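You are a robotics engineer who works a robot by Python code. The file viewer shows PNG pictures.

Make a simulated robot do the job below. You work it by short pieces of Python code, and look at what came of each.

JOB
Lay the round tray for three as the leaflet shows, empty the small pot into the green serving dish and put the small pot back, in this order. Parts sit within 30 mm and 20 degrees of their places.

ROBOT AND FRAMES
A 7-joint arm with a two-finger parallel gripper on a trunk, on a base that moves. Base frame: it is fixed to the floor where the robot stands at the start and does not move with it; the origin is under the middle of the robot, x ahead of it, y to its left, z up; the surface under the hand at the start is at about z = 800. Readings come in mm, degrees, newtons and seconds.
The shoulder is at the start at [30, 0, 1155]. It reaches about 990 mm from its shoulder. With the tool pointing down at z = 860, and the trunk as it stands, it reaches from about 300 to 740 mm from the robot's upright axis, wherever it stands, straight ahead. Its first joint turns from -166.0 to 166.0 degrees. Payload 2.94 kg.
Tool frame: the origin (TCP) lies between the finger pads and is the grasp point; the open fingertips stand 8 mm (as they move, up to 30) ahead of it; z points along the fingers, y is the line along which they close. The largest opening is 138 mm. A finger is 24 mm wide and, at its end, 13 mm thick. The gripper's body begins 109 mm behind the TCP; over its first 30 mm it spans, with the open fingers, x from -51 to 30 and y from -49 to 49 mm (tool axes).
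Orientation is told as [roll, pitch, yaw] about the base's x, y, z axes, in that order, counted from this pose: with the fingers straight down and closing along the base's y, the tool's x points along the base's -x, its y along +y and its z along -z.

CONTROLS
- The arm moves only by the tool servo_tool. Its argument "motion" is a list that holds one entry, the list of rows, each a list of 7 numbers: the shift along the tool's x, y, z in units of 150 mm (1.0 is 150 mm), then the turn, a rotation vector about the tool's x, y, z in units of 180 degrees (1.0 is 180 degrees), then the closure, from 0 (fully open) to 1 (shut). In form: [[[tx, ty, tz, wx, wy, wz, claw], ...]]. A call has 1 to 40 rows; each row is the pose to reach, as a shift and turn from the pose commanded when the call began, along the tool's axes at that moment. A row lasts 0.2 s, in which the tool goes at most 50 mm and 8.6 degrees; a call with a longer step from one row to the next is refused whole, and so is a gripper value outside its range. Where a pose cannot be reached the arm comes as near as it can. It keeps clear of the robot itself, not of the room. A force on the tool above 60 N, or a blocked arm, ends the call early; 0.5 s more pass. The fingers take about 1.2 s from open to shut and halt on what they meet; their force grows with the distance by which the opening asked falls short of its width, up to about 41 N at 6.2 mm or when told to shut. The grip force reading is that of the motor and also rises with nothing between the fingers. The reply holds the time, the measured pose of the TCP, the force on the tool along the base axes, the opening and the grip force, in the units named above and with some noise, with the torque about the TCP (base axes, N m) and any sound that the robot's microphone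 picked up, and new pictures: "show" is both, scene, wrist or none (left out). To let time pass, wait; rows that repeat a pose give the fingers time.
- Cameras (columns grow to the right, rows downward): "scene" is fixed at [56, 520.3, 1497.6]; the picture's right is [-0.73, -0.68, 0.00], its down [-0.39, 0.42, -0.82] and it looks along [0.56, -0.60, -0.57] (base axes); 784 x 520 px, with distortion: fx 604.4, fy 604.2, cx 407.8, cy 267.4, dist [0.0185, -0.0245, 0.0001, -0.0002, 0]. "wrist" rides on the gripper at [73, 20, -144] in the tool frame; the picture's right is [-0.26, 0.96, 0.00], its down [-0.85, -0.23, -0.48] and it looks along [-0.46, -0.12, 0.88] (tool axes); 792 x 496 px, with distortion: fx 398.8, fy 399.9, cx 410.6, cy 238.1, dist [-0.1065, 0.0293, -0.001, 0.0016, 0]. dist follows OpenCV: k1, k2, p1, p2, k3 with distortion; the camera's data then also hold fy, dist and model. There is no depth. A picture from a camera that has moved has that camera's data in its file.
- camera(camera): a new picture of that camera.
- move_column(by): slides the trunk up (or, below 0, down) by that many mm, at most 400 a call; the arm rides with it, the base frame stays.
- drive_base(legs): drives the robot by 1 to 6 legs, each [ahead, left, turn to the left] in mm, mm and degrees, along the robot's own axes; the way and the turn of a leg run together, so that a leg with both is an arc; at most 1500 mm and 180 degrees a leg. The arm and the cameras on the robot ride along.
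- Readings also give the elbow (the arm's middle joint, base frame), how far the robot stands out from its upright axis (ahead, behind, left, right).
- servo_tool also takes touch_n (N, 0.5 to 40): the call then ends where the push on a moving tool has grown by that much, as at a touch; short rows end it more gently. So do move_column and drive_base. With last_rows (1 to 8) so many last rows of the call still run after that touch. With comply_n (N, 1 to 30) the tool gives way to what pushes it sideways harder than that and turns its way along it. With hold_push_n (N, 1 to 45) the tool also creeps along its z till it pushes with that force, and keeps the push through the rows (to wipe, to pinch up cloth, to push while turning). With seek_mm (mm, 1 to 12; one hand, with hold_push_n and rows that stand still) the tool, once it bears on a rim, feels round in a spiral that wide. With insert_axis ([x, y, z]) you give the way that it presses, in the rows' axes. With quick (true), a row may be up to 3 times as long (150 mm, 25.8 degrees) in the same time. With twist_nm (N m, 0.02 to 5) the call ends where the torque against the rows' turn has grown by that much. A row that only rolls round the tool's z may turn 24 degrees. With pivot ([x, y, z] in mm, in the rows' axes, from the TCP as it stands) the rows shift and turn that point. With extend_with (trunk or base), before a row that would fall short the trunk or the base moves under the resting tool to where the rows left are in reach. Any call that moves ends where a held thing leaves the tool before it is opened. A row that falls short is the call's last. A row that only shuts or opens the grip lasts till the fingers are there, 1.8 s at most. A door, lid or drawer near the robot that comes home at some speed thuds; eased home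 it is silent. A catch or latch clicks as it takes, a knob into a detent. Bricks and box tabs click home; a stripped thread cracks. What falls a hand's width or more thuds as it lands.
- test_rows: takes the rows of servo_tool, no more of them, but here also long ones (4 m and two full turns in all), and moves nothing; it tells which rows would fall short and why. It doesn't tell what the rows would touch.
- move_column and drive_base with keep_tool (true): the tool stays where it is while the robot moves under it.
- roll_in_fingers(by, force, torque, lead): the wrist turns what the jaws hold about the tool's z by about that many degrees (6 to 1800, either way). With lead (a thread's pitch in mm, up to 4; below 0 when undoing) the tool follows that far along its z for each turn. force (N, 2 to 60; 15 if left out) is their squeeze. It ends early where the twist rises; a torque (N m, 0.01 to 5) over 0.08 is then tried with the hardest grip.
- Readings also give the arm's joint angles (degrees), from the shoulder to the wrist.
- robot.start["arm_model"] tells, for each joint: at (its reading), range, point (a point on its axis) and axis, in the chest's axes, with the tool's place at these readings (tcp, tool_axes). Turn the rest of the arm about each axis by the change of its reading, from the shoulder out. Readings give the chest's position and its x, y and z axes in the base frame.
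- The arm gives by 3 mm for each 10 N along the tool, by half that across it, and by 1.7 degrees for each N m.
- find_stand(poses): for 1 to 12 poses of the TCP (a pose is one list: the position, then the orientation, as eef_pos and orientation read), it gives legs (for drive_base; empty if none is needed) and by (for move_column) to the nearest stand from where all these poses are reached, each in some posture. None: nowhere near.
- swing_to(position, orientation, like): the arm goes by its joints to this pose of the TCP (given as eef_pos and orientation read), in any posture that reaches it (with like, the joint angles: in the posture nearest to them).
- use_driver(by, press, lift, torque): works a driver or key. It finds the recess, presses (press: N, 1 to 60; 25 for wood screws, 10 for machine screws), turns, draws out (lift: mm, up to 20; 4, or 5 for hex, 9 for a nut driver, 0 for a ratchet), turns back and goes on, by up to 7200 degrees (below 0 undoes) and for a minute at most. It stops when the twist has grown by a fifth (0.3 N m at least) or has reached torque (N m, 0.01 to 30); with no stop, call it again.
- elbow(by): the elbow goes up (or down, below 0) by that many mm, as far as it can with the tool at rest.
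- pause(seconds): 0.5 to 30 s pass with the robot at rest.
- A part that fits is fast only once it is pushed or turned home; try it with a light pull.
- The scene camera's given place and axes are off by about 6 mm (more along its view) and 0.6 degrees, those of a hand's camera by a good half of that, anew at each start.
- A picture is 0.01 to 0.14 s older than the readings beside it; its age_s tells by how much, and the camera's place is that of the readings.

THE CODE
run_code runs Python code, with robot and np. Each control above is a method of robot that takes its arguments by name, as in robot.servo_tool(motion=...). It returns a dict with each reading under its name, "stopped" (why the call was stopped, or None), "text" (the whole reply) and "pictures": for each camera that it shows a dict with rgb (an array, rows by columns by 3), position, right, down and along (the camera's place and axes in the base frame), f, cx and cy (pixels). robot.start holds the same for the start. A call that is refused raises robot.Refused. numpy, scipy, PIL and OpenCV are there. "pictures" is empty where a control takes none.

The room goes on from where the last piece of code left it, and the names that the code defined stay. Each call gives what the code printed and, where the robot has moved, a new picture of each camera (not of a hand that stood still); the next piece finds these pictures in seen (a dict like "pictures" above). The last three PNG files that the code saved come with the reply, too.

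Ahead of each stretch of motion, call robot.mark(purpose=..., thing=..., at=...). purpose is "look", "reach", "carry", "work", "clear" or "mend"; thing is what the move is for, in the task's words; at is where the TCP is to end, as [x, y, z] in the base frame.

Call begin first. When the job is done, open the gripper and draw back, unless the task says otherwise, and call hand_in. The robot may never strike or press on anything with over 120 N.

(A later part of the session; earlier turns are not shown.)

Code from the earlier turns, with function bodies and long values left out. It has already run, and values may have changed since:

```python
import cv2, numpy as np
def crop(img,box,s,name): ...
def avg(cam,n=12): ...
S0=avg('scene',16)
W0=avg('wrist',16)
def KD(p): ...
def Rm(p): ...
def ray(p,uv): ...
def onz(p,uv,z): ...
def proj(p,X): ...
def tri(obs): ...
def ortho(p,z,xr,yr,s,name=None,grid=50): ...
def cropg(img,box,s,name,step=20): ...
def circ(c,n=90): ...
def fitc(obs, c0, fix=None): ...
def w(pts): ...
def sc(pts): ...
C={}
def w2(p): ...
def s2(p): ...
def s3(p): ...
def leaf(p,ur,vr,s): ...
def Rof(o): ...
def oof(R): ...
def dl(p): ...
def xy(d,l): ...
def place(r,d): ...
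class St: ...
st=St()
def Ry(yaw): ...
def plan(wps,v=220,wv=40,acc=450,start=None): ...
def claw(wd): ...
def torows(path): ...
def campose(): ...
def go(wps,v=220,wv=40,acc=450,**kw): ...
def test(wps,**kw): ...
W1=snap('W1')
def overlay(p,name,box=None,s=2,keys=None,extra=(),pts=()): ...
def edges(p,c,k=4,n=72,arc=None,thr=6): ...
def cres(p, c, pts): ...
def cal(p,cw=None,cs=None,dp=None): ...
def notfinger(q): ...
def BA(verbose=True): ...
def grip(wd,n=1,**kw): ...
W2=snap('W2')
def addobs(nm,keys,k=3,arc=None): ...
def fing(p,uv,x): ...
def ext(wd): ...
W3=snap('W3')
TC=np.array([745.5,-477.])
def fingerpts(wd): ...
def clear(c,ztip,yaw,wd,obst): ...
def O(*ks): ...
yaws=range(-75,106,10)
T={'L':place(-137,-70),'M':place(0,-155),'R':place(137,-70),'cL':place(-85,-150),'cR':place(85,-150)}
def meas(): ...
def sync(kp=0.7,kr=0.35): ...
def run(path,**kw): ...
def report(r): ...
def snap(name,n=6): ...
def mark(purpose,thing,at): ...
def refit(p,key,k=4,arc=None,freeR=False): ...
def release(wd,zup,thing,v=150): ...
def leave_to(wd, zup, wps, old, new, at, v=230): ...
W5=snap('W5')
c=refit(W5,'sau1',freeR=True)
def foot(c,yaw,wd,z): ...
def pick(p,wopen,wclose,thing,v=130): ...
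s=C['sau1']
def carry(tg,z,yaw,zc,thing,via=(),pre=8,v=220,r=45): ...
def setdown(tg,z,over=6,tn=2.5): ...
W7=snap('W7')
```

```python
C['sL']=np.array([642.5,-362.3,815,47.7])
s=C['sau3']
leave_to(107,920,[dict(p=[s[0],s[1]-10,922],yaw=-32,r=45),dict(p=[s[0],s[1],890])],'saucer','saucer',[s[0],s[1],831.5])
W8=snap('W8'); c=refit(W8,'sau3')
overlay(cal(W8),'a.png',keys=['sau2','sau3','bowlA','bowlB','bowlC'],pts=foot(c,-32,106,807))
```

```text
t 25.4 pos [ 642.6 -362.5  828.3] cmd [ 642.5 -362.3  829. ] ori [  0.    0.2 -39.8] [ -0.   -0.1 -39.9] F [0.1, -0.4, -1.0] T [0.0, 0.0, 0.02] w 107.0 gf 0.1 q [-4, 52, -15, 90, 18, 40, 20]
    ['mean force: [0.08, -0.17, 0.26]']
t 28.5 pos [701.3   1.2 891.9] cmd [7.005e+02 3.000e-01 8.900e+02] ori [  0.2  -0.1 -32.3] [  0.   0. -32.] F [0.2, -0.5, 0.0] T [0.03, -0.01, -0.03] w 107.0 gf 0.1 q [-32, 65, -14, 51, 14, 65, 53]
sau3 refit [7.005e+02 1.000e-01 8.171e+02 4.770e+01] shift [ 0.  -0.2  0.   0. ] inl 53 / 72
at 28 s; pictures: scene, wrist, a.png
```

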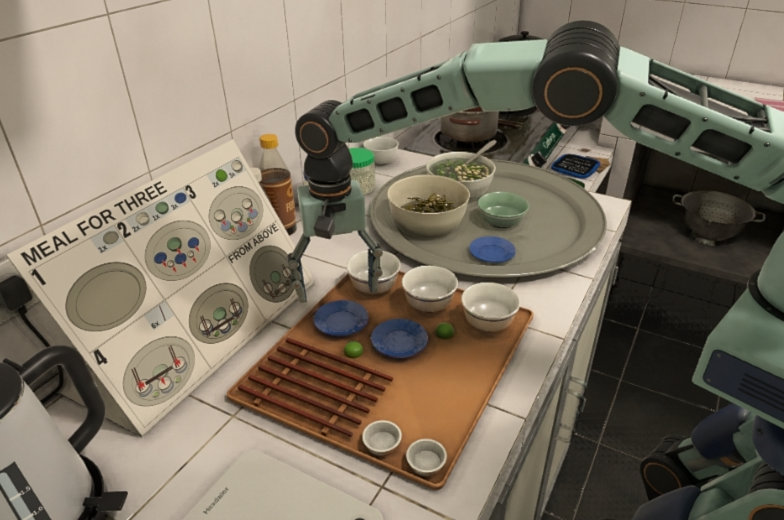

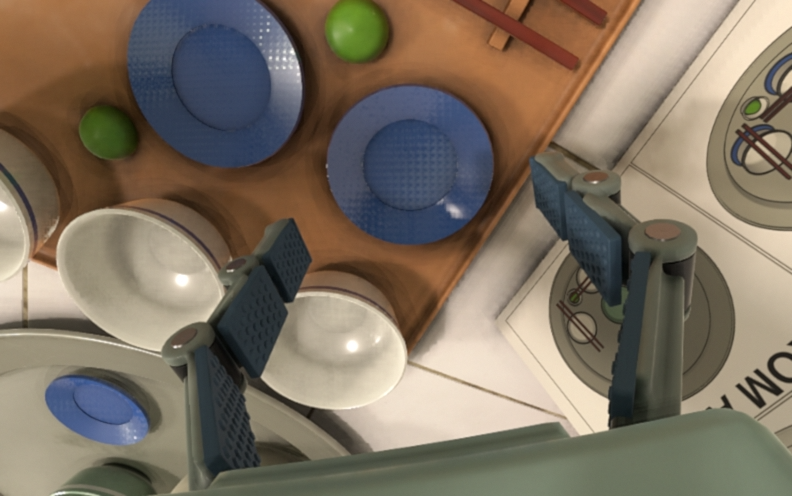

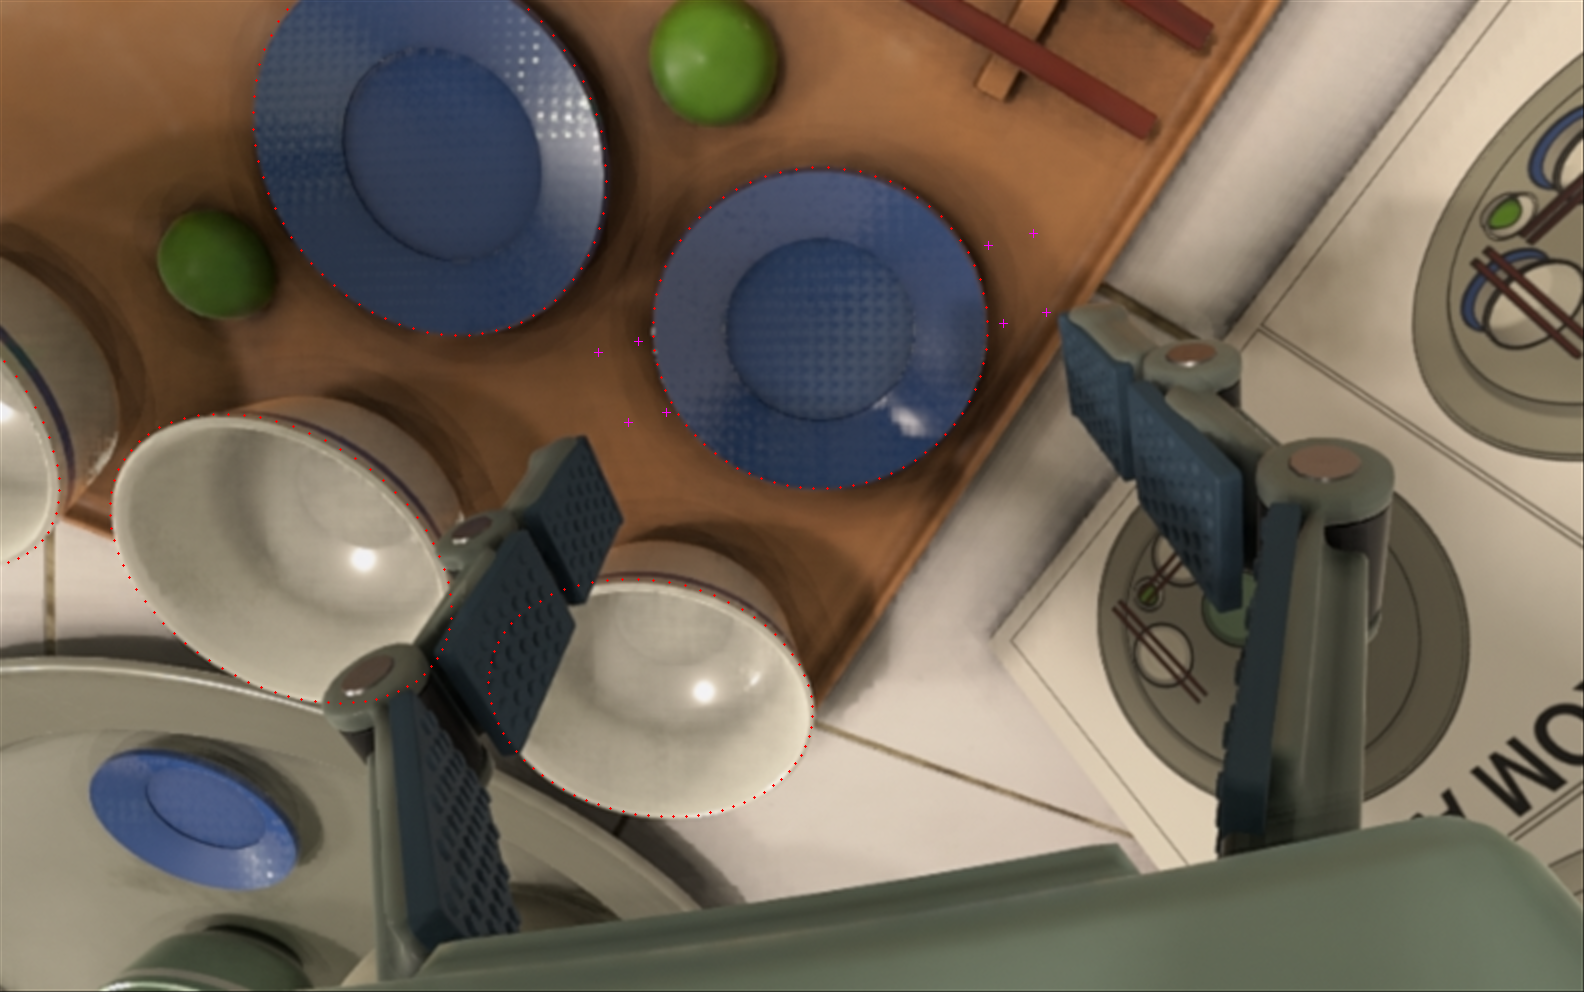

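```python
def pick(p,wopen,wclose,thing,v=130,yaw=None):
    mark('reach',thing,p)
    q=dict(p=[p[0],p[1],p[2]+0.55*(st.p[2]-p[2])],r=15,w=wopen)
    if yaw is not None: q['yaw']=yaw
    path=plan([q,dict(p=p)],v=v,acc=350)
    path+=[(path[-1][0],path[-1][1],wopen)]+[(path[-1][0],path[-1][1],float(wclose))]*2
    return run(path)
r=pick([c[0],c[1],831.5],106,91.5,'saucer',yaw=-26)
W9=snap('W9')
assert 93<r['width']<97 and r['gripper_force']>8
carry(T['M'],829,12,922,'saucer')
W10=snap('W10'); refit(W10,'green'); 
overlay(cal(W10),'a.png',keys=['green','sL','floor','tray'])
cropg(W9['rgb'],(600,0,792,420),3,'b.png',0)
```

```text
t 30.3 pos [ 7.007e+02 -1.000e-01  8.330e+02] cmd [7.005e+02 1.000e-01 8.315e+02] ori [  0.2  -0.  -25.9] [  0.   0. -26.] F [-0.3, 1.0, 0.3] T [-0.01, 0.02, 0.01] w 95.7 gf 18.0 q [-31, 70, -12, 51, 13, 60, 47]
    ['mean force: [0.07, 0.29, 0.1]']
t 34.5 pos [ 595.  -517.   834.9] cmd [ 595.8 -517.1  837. ] ori [-0.4  0.1 11.8] [ 0.  0. 12.] F [0.9, -0.1, -1.5] T [-0.01, 0.01, 0.01] w 95.7 gf 17.7 q [20, 50, -4, 92, 5, 38, -39]
green refit [ 703.9 -482.7  846.6   56.1] shift [-0.9 -0.4  0.   0. ] inl 20 / 35
at 35 s; pictures: scene, wrist, a.png, b.png
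```

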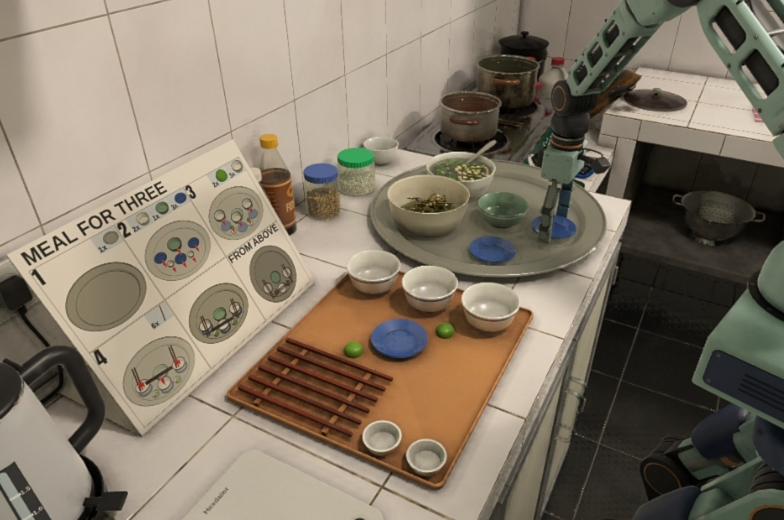

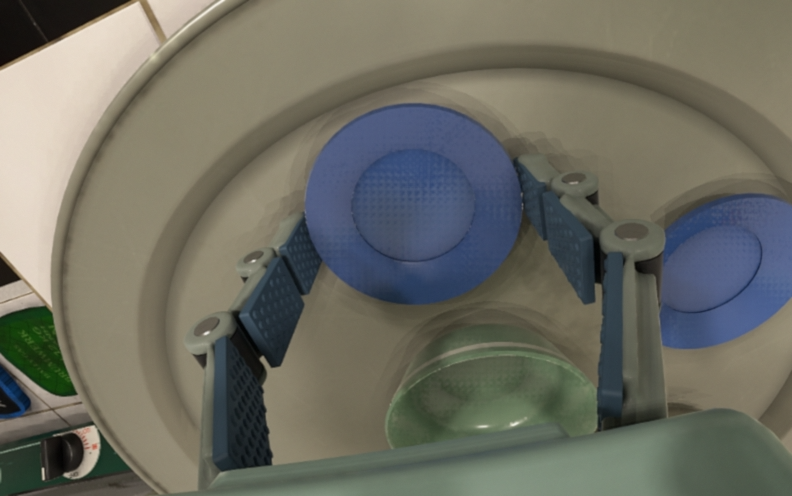

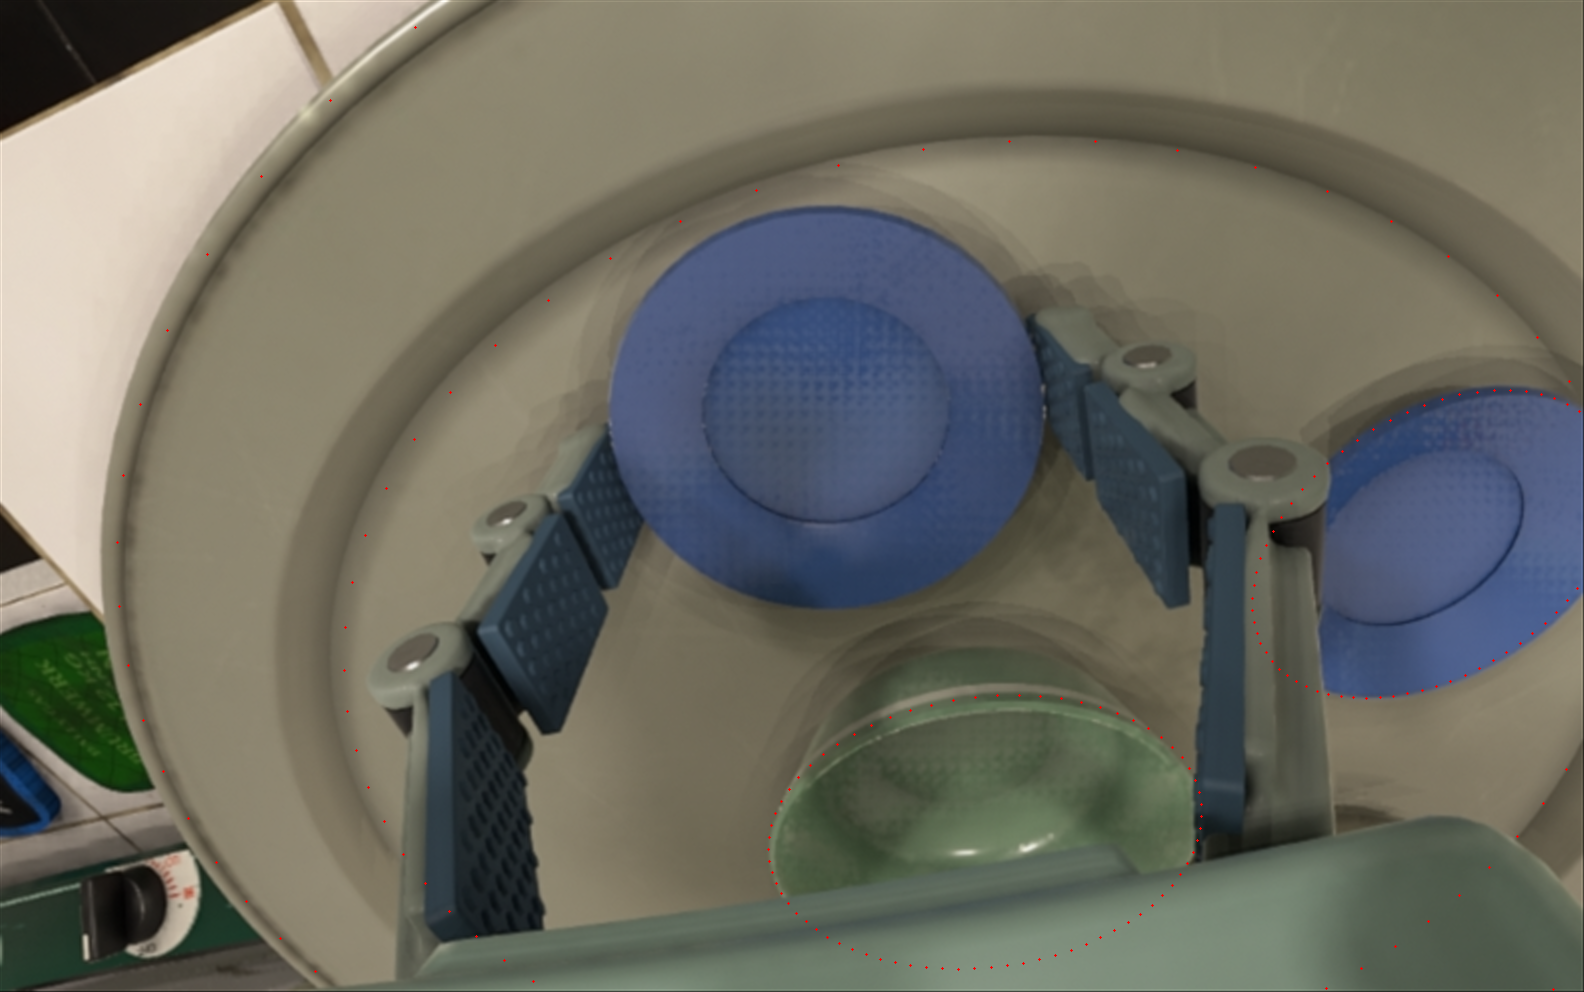

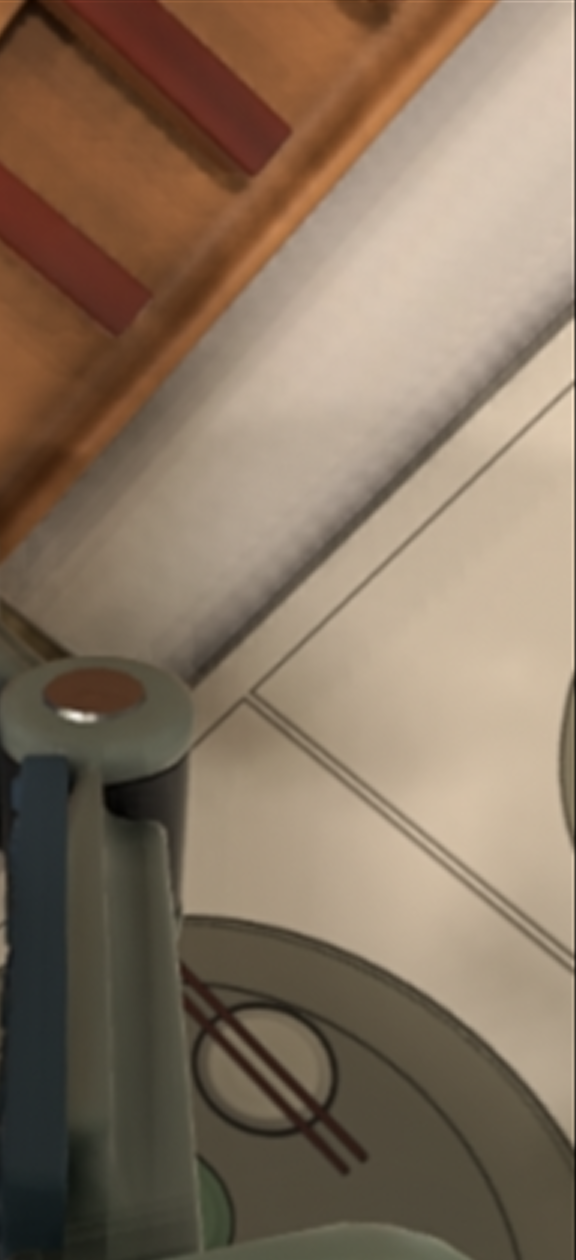

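```python
setdown(T['M'],829.5)
C['sM']=np.array([st.p[0],st.p[1],815,47.7])
s=C['sau2']
leave_to(107,920,[dict(p=[s[0],s[1]-10,922],yaw=62,r=45),dict(p=[s[0],s[1],890])],'saucer','saucer',[s[0],s[1],831.5])
W11=snap('W11'); c=refit(W11,'sau2')
overlay(cal(W11),'a.png',keys=['sau2','bowlA','bowlB','bowlC'],pts=foot(c,62,106,807))
```

```text
t 35.8 pos [ 596.3 -518.   830.9] cmd [ 596.3 -518.   830.9] ori [-0.3  0.1 11.9] [-0.2  0.  11.9] F [0.6, 0.1, 0.1] T [0.03, -0.02, 0.01] w 95.7 gf 18.2 q [21, 50, -4, 92, 5, 38, -39]
    ["stopped in row 4: the force on the tool changed by as much as was asked; the commanded pose now lies on the row's line, as far along as the tool got"]
t 36.5 pos [ 596.1 -517.2  830.7] cmd [ 596.3 -518.   830.9] ori [ 0.1  0.2 11.9] [-0.2  0.  11.9] F [0.3, 0.1, -0.3] T [-0.02, -0.02, 0.0] w 106.3 gf 0.0 q [21, 51, -4, 91, 5, 38, -39]
    ['mean force: [-0.11, -0.22, 0.18]']
t 39.9 pos [588.1 -32.  889.1] cmd [589.7 -32.1 890. ] ori [-0.1 -0.1 62.1] [ 0.  0. 62.] F [0.4, -0.3, 0.5] T [0.01, -0.04, -0.01] w 106.3 gf 0.1 q [-22, 46, 9, 89, -9, 46, -27]
sau2 refit [589.9 -31.3 817.2  47.7] shift [0.2 0.8 0.  0. ] inl 64 / 72
at 40 s; pictures: scene, wrist, a.png
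```

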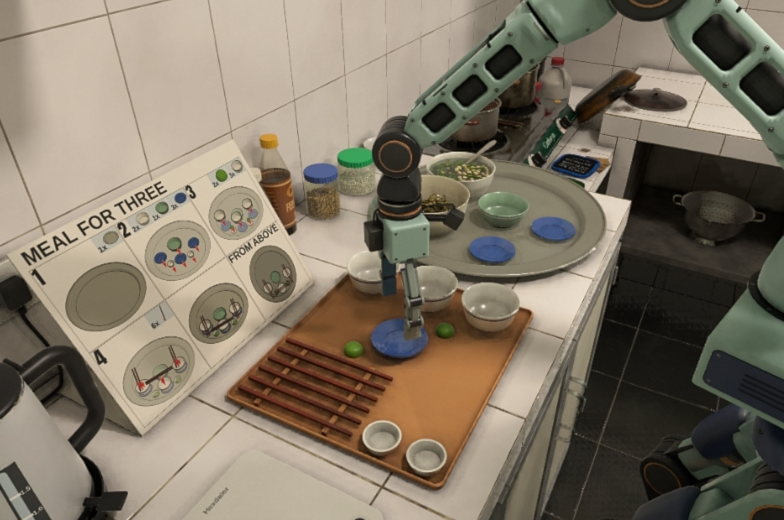

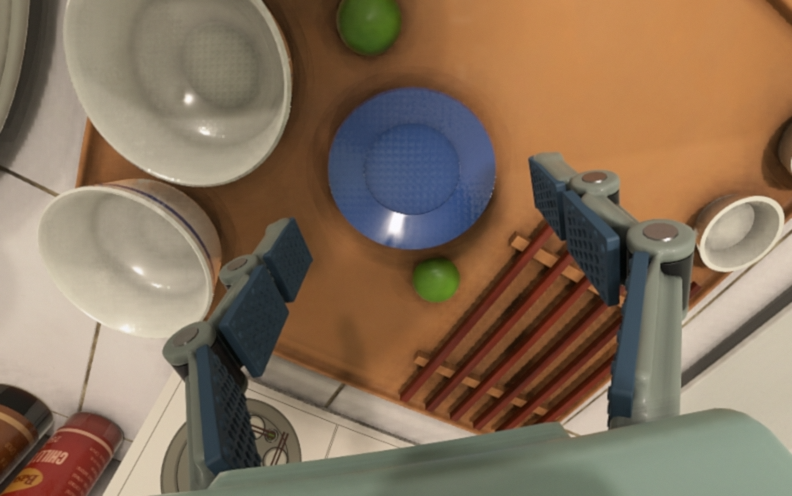

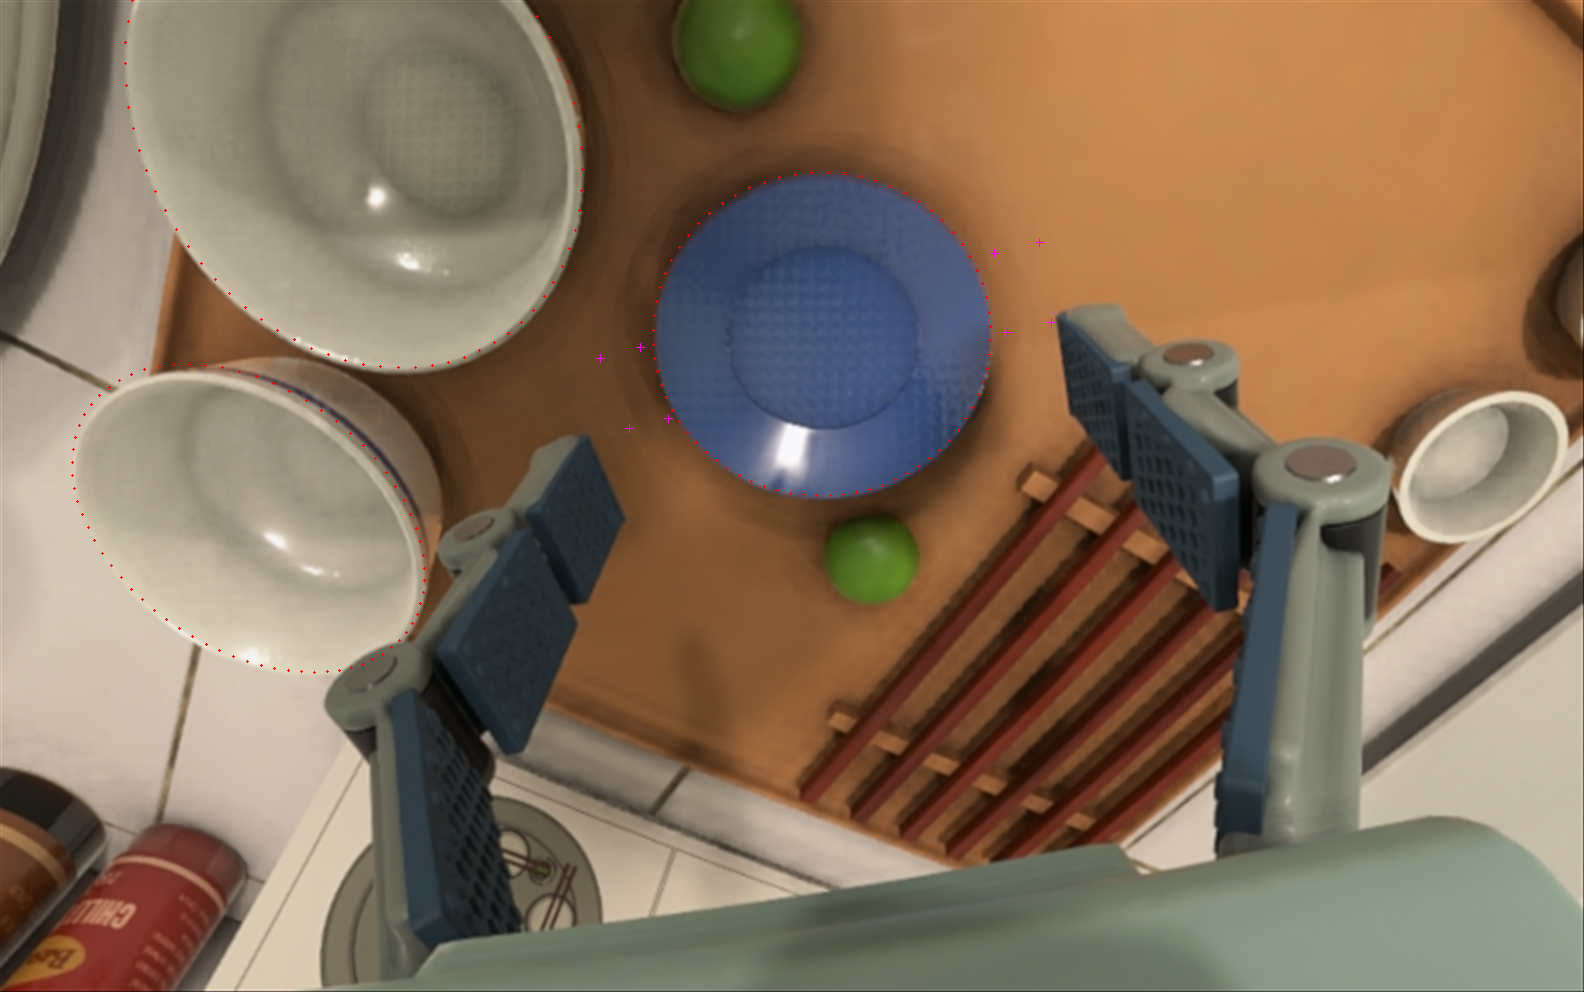

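```python
r=pick([c[0],c[1],831.5],106,91.5,'saucer')
W12=snap('W12')
assert 93<r['width']<97 and r['gripper_force']>8
test([dict(p=[*T['R'],925],yaw=70),dict(p=[*T['R'],825])])
carry(T['R'],829,70,922,'saucer')
setdown(T['R'],829)
C['sR']=np.array([st.p[0],st.p[1],815,47.7])
W13=snap('W13')
overlay(cal(W13),'a.png',keys=['green','sL','sM','sR','floor','tray','soup'])
```

```text
t 41.8 pos [589.1 -31.6 833.3] cmd [589.9 -31.3 831.5] ori [ 0.  -0.1 62.1] [-0. -0. 62.] F [0.0, 0.5, 1.1] T [-0.02, 0.0, 0.0] w 95.5 gf 19.4 q [-23, 52, 8, 88, -10, 40, -26]
    ['mean force: [-0.07, 0.17, 0.28]']
every row is in reach
t 46.4 pos [ 713.5 -627.4  834.7] cmd [ 713.3 -627.4  837. ] ori [-0.1  0.  70. ] [ 0.  0. 70.] F [0.4, -0.4, -1.6] T [0.0, 0.03, -0.01] w 95.5 gf 19.6 q [31, 76, 9, 36, -10, 68, -95]
t 47.6 pos [ 712.9 -627.4  831. ] cmd [ 712.9 -627.4  831. ] ori [-0.2 -0.  69.9] [-0.1  0.  70. ] F [-0.6, 0.4, -0.2] T [0.02, 0.04, 0.01] w 95.5 gf 19.8 q [31, 77, 9, 36, -10, 67, -95]
    ["stopped in row 4: the force on the tool changed by as much as was asked; the commanded pose now lies on the row's line, as far along as the tool got"]
at 48 s; pictures: scene, wrist, a.png
```

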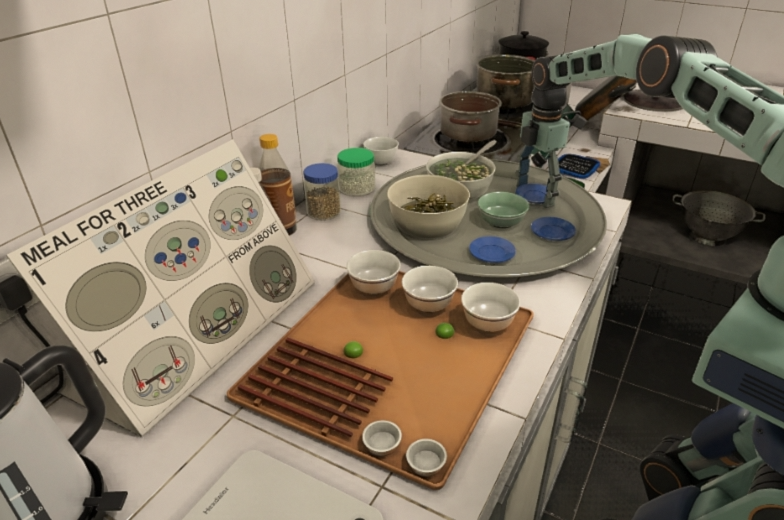

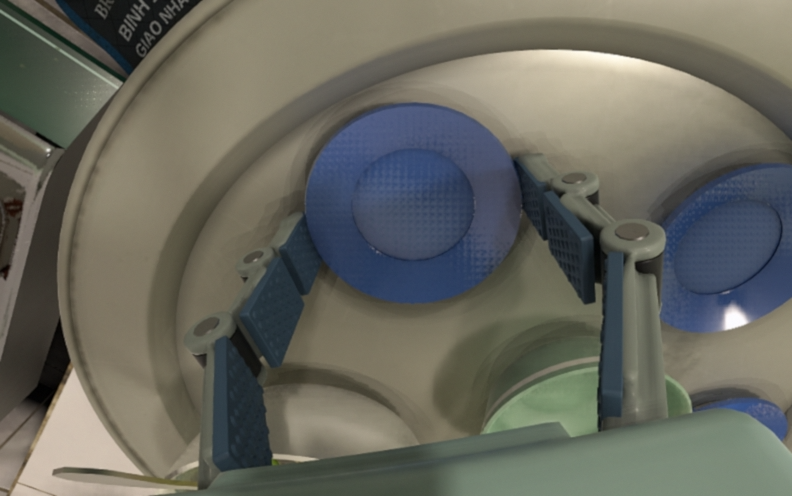

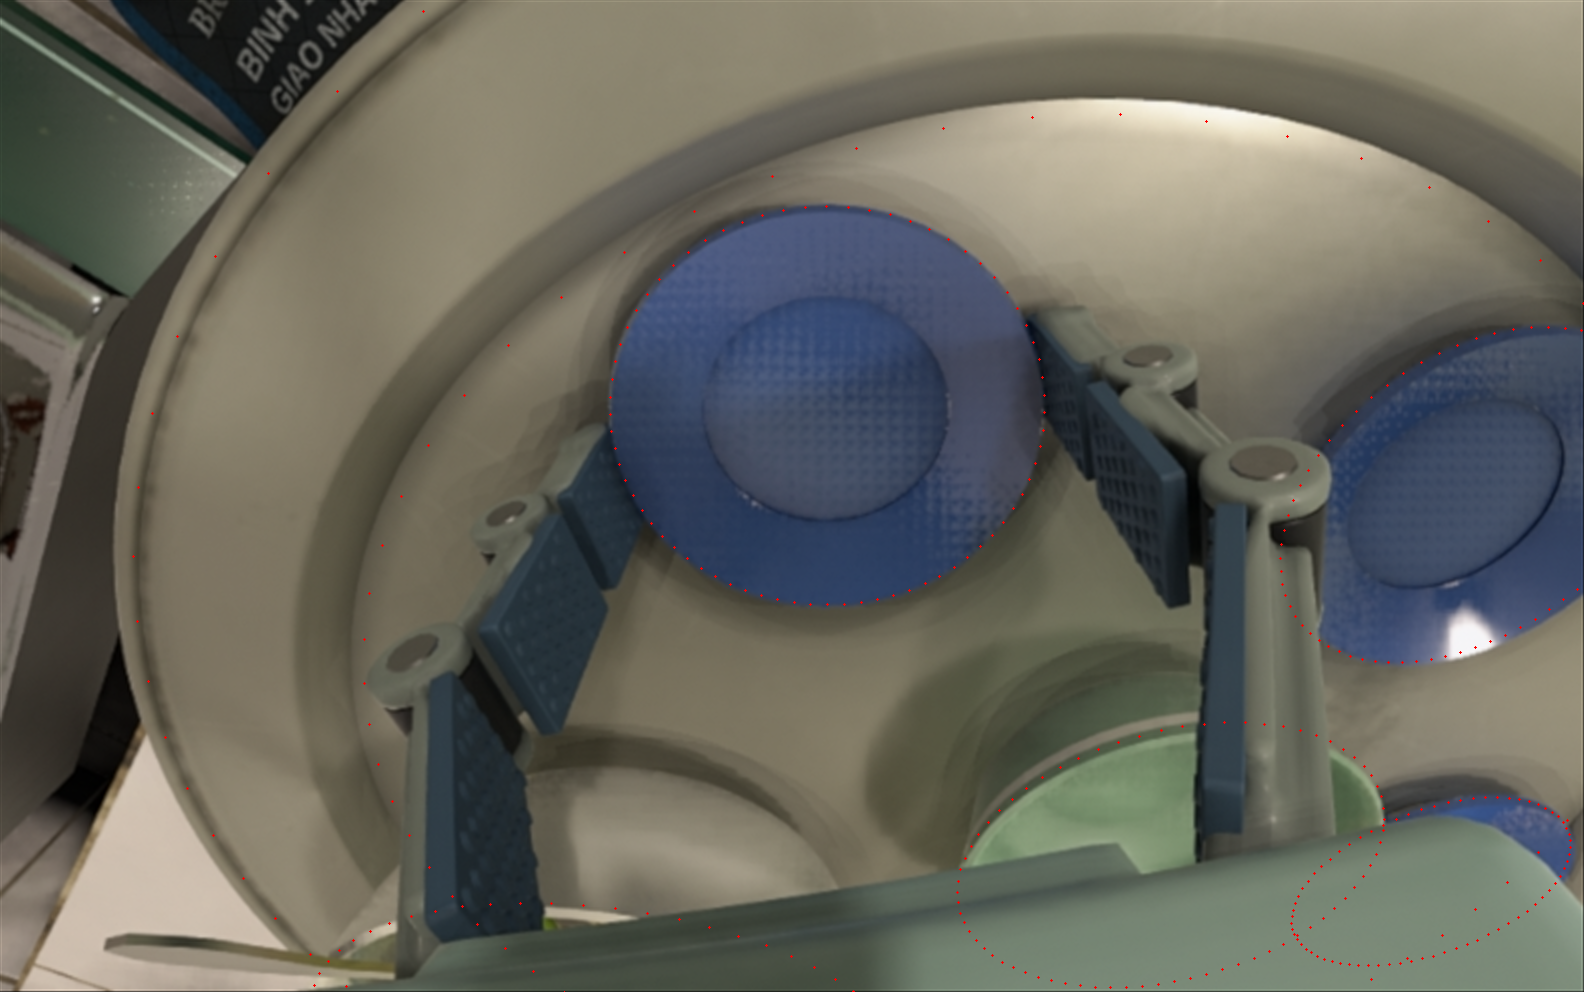

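```python
wt,e=fitc([(cal(W13),np.array([(1120,33),(800,95),(500,245),(330,460),(295,650)])/2),(cal(W10),np.array([(1050,87),(700,160),(450,315),(300,520),(277,660)])/2),(cal(W3),np.array([(300,303),(130,345),(863,700)])/2),
  (cal(S0),s2([(800,203),(1000,265),(1130,350),(1178,450),(1130,570),(1000,640),(700,675),(450,635)]))],(745,-477,810,220)); print('wall top',wt,e)
fl,e=fitc([(cal(W13),np.array([(1110,98),(800,152),(500,318),(400,455),(352,640),(1500,200)])/2),(cal(W10),np.array([(1050,135),(700,203),(450,375),(350,540),(332,660),(1450,255)])/2),(cal(W3),np.array([(300,318),(150,355),(50,455),(17,550),(843,700)])/2),
  (cal(W7),[(118,310),(200,165),(420,85),(650,135),(760,260)])],(745,-477,801,208)); print('floor',fl,e)
# wooden tray rim: fit a straight edge at height z seen in several views (outer top edge, left side)
for z in (806,809,812,815):
    print(z,[dl(onz(cal(p),uv,z)).round(1) for p,uv in ((W1,(582,120)),(W1,(596,330)),(W2,(652,110)),(W0,w([1345,420])),(S0,sc([560,893])))])
cropg(W2['rgb'],(500,0,700,170),6,'a.png',10)
cropg(S0['rgb'],(340,400,470,500),9,'b.png',10)
for k,ob in(('cup2',O('cup1')),('cup1',{})):
    print(k,[(y,*clear(C[k],814,y,64,ob)) for y in yaws])
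rim={f'r{a}':np.array([*(TC+216*np.array([np.cos(np.radians(a)),np.sin(np.radians(a))])),812,0]) for a in range(0,360,1)}
for k in ('cL','cR'):
    print(k,T[k].round(1),[(y,clear(T[k],812,y,61,O('green','sL','sM','sR'))[0],clear(T[k],812,y,61,rim)[0]) for y in range(-90,91,10)])
```

```text
wall top [ 748.86194628 -478.55651573  812.42939174  219.77969279] 2.12581710416446
floor [ 745.89791759 -478.33038446  802.39196783  207.98651266] 2.1192340622765986
806 [array([455.7,  45.9]), array([648.7,  47.7]), array([436.1,  47.4]), array([491.8,  48.4]), array([512.2,  48. ])]
809 [array([454.8,  44.8]), array([645.7,  46.6]), array([435.1,  45.8]), array([490.2,  46.7]), array([510.9,  49.9])]
812 [array([453.9,  43.7]), array([642.7,  45.5]), array([434.1,  44.1]), array([488.6,  45. ]), array([509.5,  51.8])]
815 [array([453. ,  42.7]), array([639.6,  44.4]), array([433.1,  42.5]), array([487.1,  43.3]), array([508.1,  53.7])]
cup2 [(-75, -4, 'cup1'), (-65, -5, 'cup1'), (-55, -5, 'cup1'), (-45, -1, 'cup1'), (-35, 6, 'cup1'), (-25, 14, 'cup1'), (-15, 21, 'cup1'), (-5, 26, 'cup1'), (5, 32, 'cup1'), (15, 38, 'cup1'), (25, 32, 'cup1'), (35, 26, 'cup1'), (45, 21, 'cup1'), (55, 14, 'cup1'), (65, 6, 'cup1'), (75, -1, 'cup1'), (85, -5, 'cup1'), (95, -5, 'cup1'), (105, -4, 'cup1')]
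cup1 [(-75, 99, None), (-65, 99, None), (-55, 99, None), (-45, 99, None), (-35, 99, None), (-25, 99, None), (-15, 99, None), (-5, 99, None), (5, 99, None), (15, 99, None), (25, 99, None), (35, 99, None), (45, 99, None), (55, 99, None), (65, 99, None), (75, 99, None), (85, 99, None), (95, 99, None), (105, 99, None)]
cL [ 578.6 -433.7] [(-90, 15, 1), (-80, 9, 1), (-70, 5, 2), (-60, 3, 3), (-50, 4, 7), (-40, 5, 11), (-30, 2, 17), (-20, -3, 23), (-10, -6, 23), (0, -7, 17), (10, -5, 12), (20, -6, 7), (30, -7, 4), (40, -4, 1), (50, 0, 2), (60, 6, 2), (70, 13, 1), (80, 20, 1), (90, 15, 1)]
cR [ 622.6 -597.9] [(-90, 2, 3), (-80, 4, 2), (-70, 8, 1), (-60, 14, 1), (-50, 18, 1), (-40, 12, 1), (-30, 5, 2), (-20, -2, 2), (-10, -6, 1), (0, -9, 4), (10, -8, 7), (20, -7, 12), (30, -8, 17), (40, -8, 23), (50, -5, 23), (60, 0, 17), (70, 4, 11), (80, 3, 7), (90, 2, 3)]
at 48 s; pictures: a.png, b.png
```

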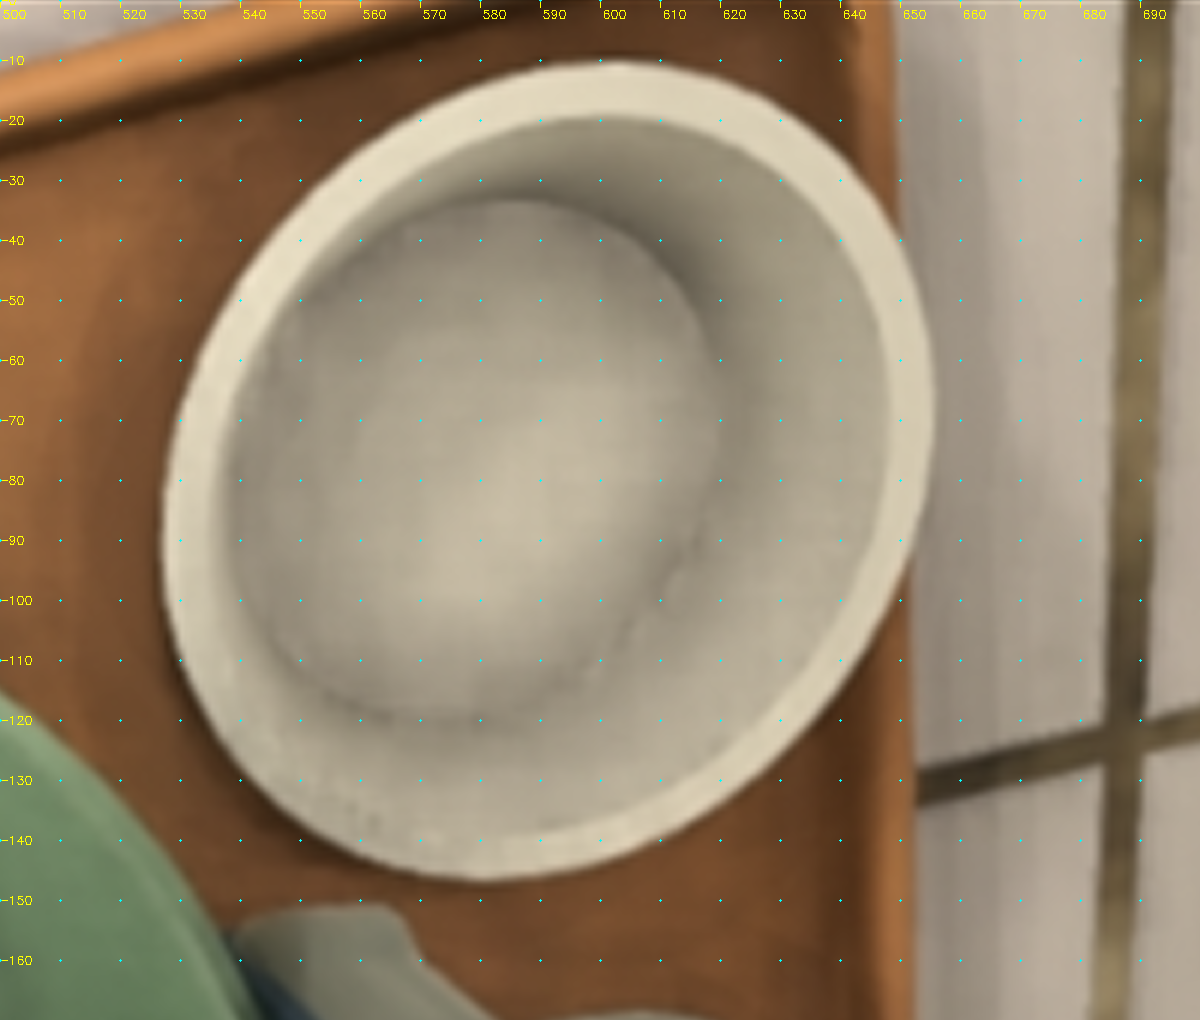

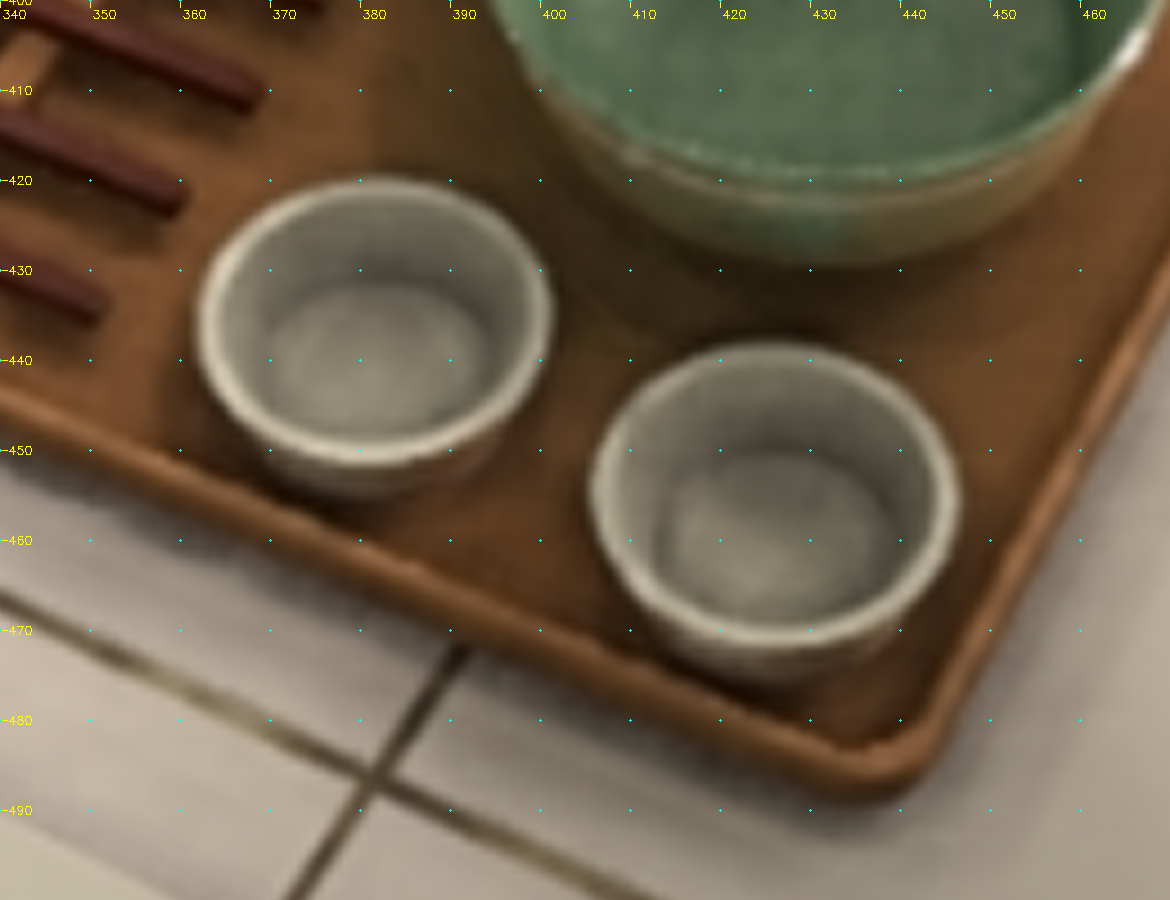

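```python
T['cL']=place(-84,-148); T['cR']=place(84,-148)
s=C['cup2']
leave_to(106,922,[dict(p=[s[0]+3,s[1]-10,925],yaw=35,w=67,r=45),dict(p=[s[0],s[1],895])],'saucer','small cup',[s[0],s[1],844.5])
W14=snap('W14'); c=refit(W14,'cup2'); c1=refit(W14,'cup1')
overlay(cal(W14),'a.png',keys=['cup1','cup2'],pts=foot(c,35,66,815))
```

```text
t 48.2 pos [ 712.9 -627.4  831. ] cmd [ 712.9 -627.4  831. ] ori [-0.2 -0.  69.9] [-0.1  0.  70. ] F [-0.3, 0.2, 0.0] T [0.01, -0.02, -0.01] w 105.7 gf 0.1 q [31, 77, 9, 36, -10, 67, -95]
    ['mean force: [0.09, -0.15, 0.2]']
t 53.1 pos [461.5 137.3 897.5] cmd [462.  136.7 895. ] ori [ 0.3  0.1 35. ] [ 0.  0. 35.] F [0.0, -0.5, 0.7] T [0.03, -0.02, -0.01] w 67.3 gf 0.1 q [-47, 46, 5, 86, -5, 48, 19]
cup2 refit [461.5 136.2 822.3  27.2] shift [-0.5 -0.5  0.   0. ] inl 72 / 72
cup1 refit [394.9 118.2 822.4  27.2] shift [-0.6 -0.6  0.   0. ] inl 49 / 49
at 53 s; pictures: scene, wrist, a.png
```

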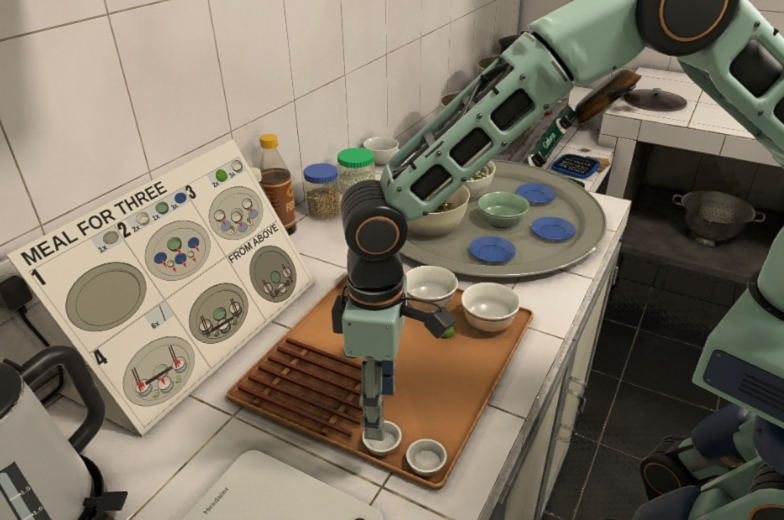

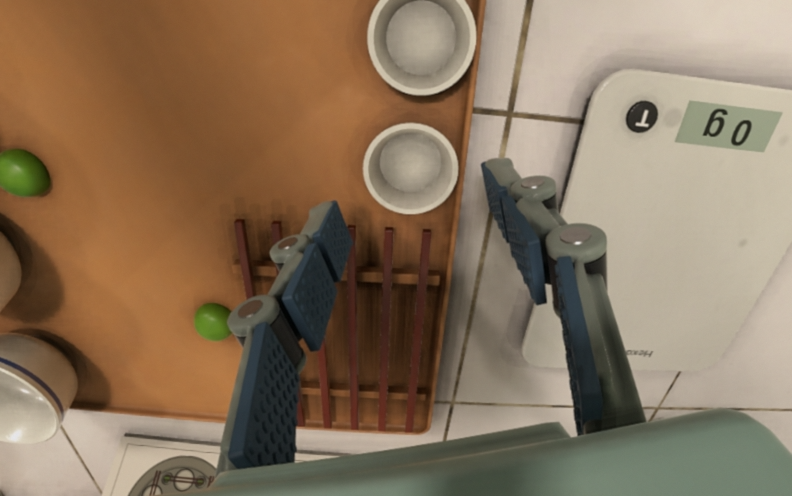

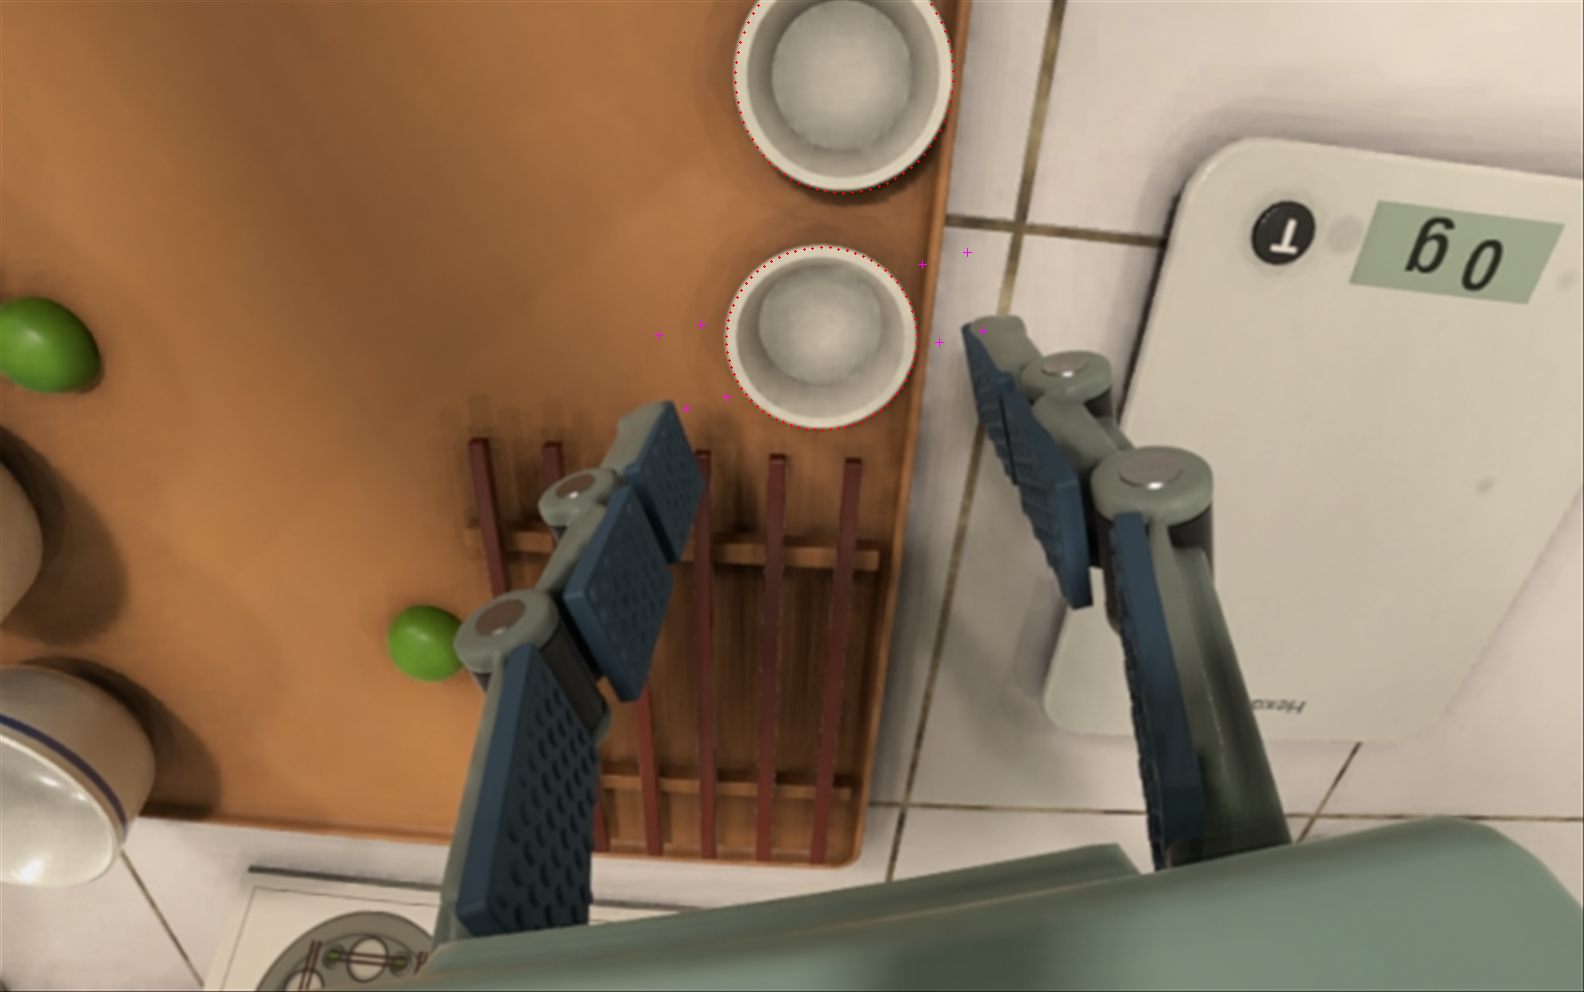

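```python
print(fing(W14,(481,163),11.7),fing(W14,(335.5,200.5),11.7),fing(W14,(352.5,241),-11.7),ext(67))
C['cup1'][:2]=c1[:2]
r=pick([c[0],c[1],844],65,50.5,'small cup')
W15=snap('W15'); zg=meas()[0][2]
assert 52<r['width']<57 and r['gripper_force']>8
carry(T['cL'],zg-2,78,922,'small cup')
setdown(T['cL'],zg-2,tn=2)
C['cL']=np.array([st.p[0],st.p[1],820.3,27.2])
W16=snap('W16')
overlay(cal(W16),'a.png',keys=['green','sL','sM','sR','cL','floor','tray'])
```

```text
[11.7 34.2 26.7] [ 11.7 -34.   26.9] [-11.7 -34.1  29.2] 28.52098900352466
t 54.9 pos [459.9 136.4 844.1] cmd [461.5 136.2 844. ] ori [ 0.2  0.1 35. ] [ 0.1  0.  35. ] F [-0.5, -0.4, -0.7] T [-0.03, -0.04, 0.0] w 52.4 gf 6.8 q [-47, 52, 5, 86, -5, 43, 19]
    ['mean force: [0.09, 0.3, -0.13]']
Traceback (most recent call last):
  File "code27", line 5, in <module>
    assert 52<r['width']<57 and r['gripper_force']>8
           ^^^^^^^^^^^^^^^^^^^^^^^^^^^^^^^^^^^^^^^^^
AssertionError
at 55 s; pictures: scene, wrist
```

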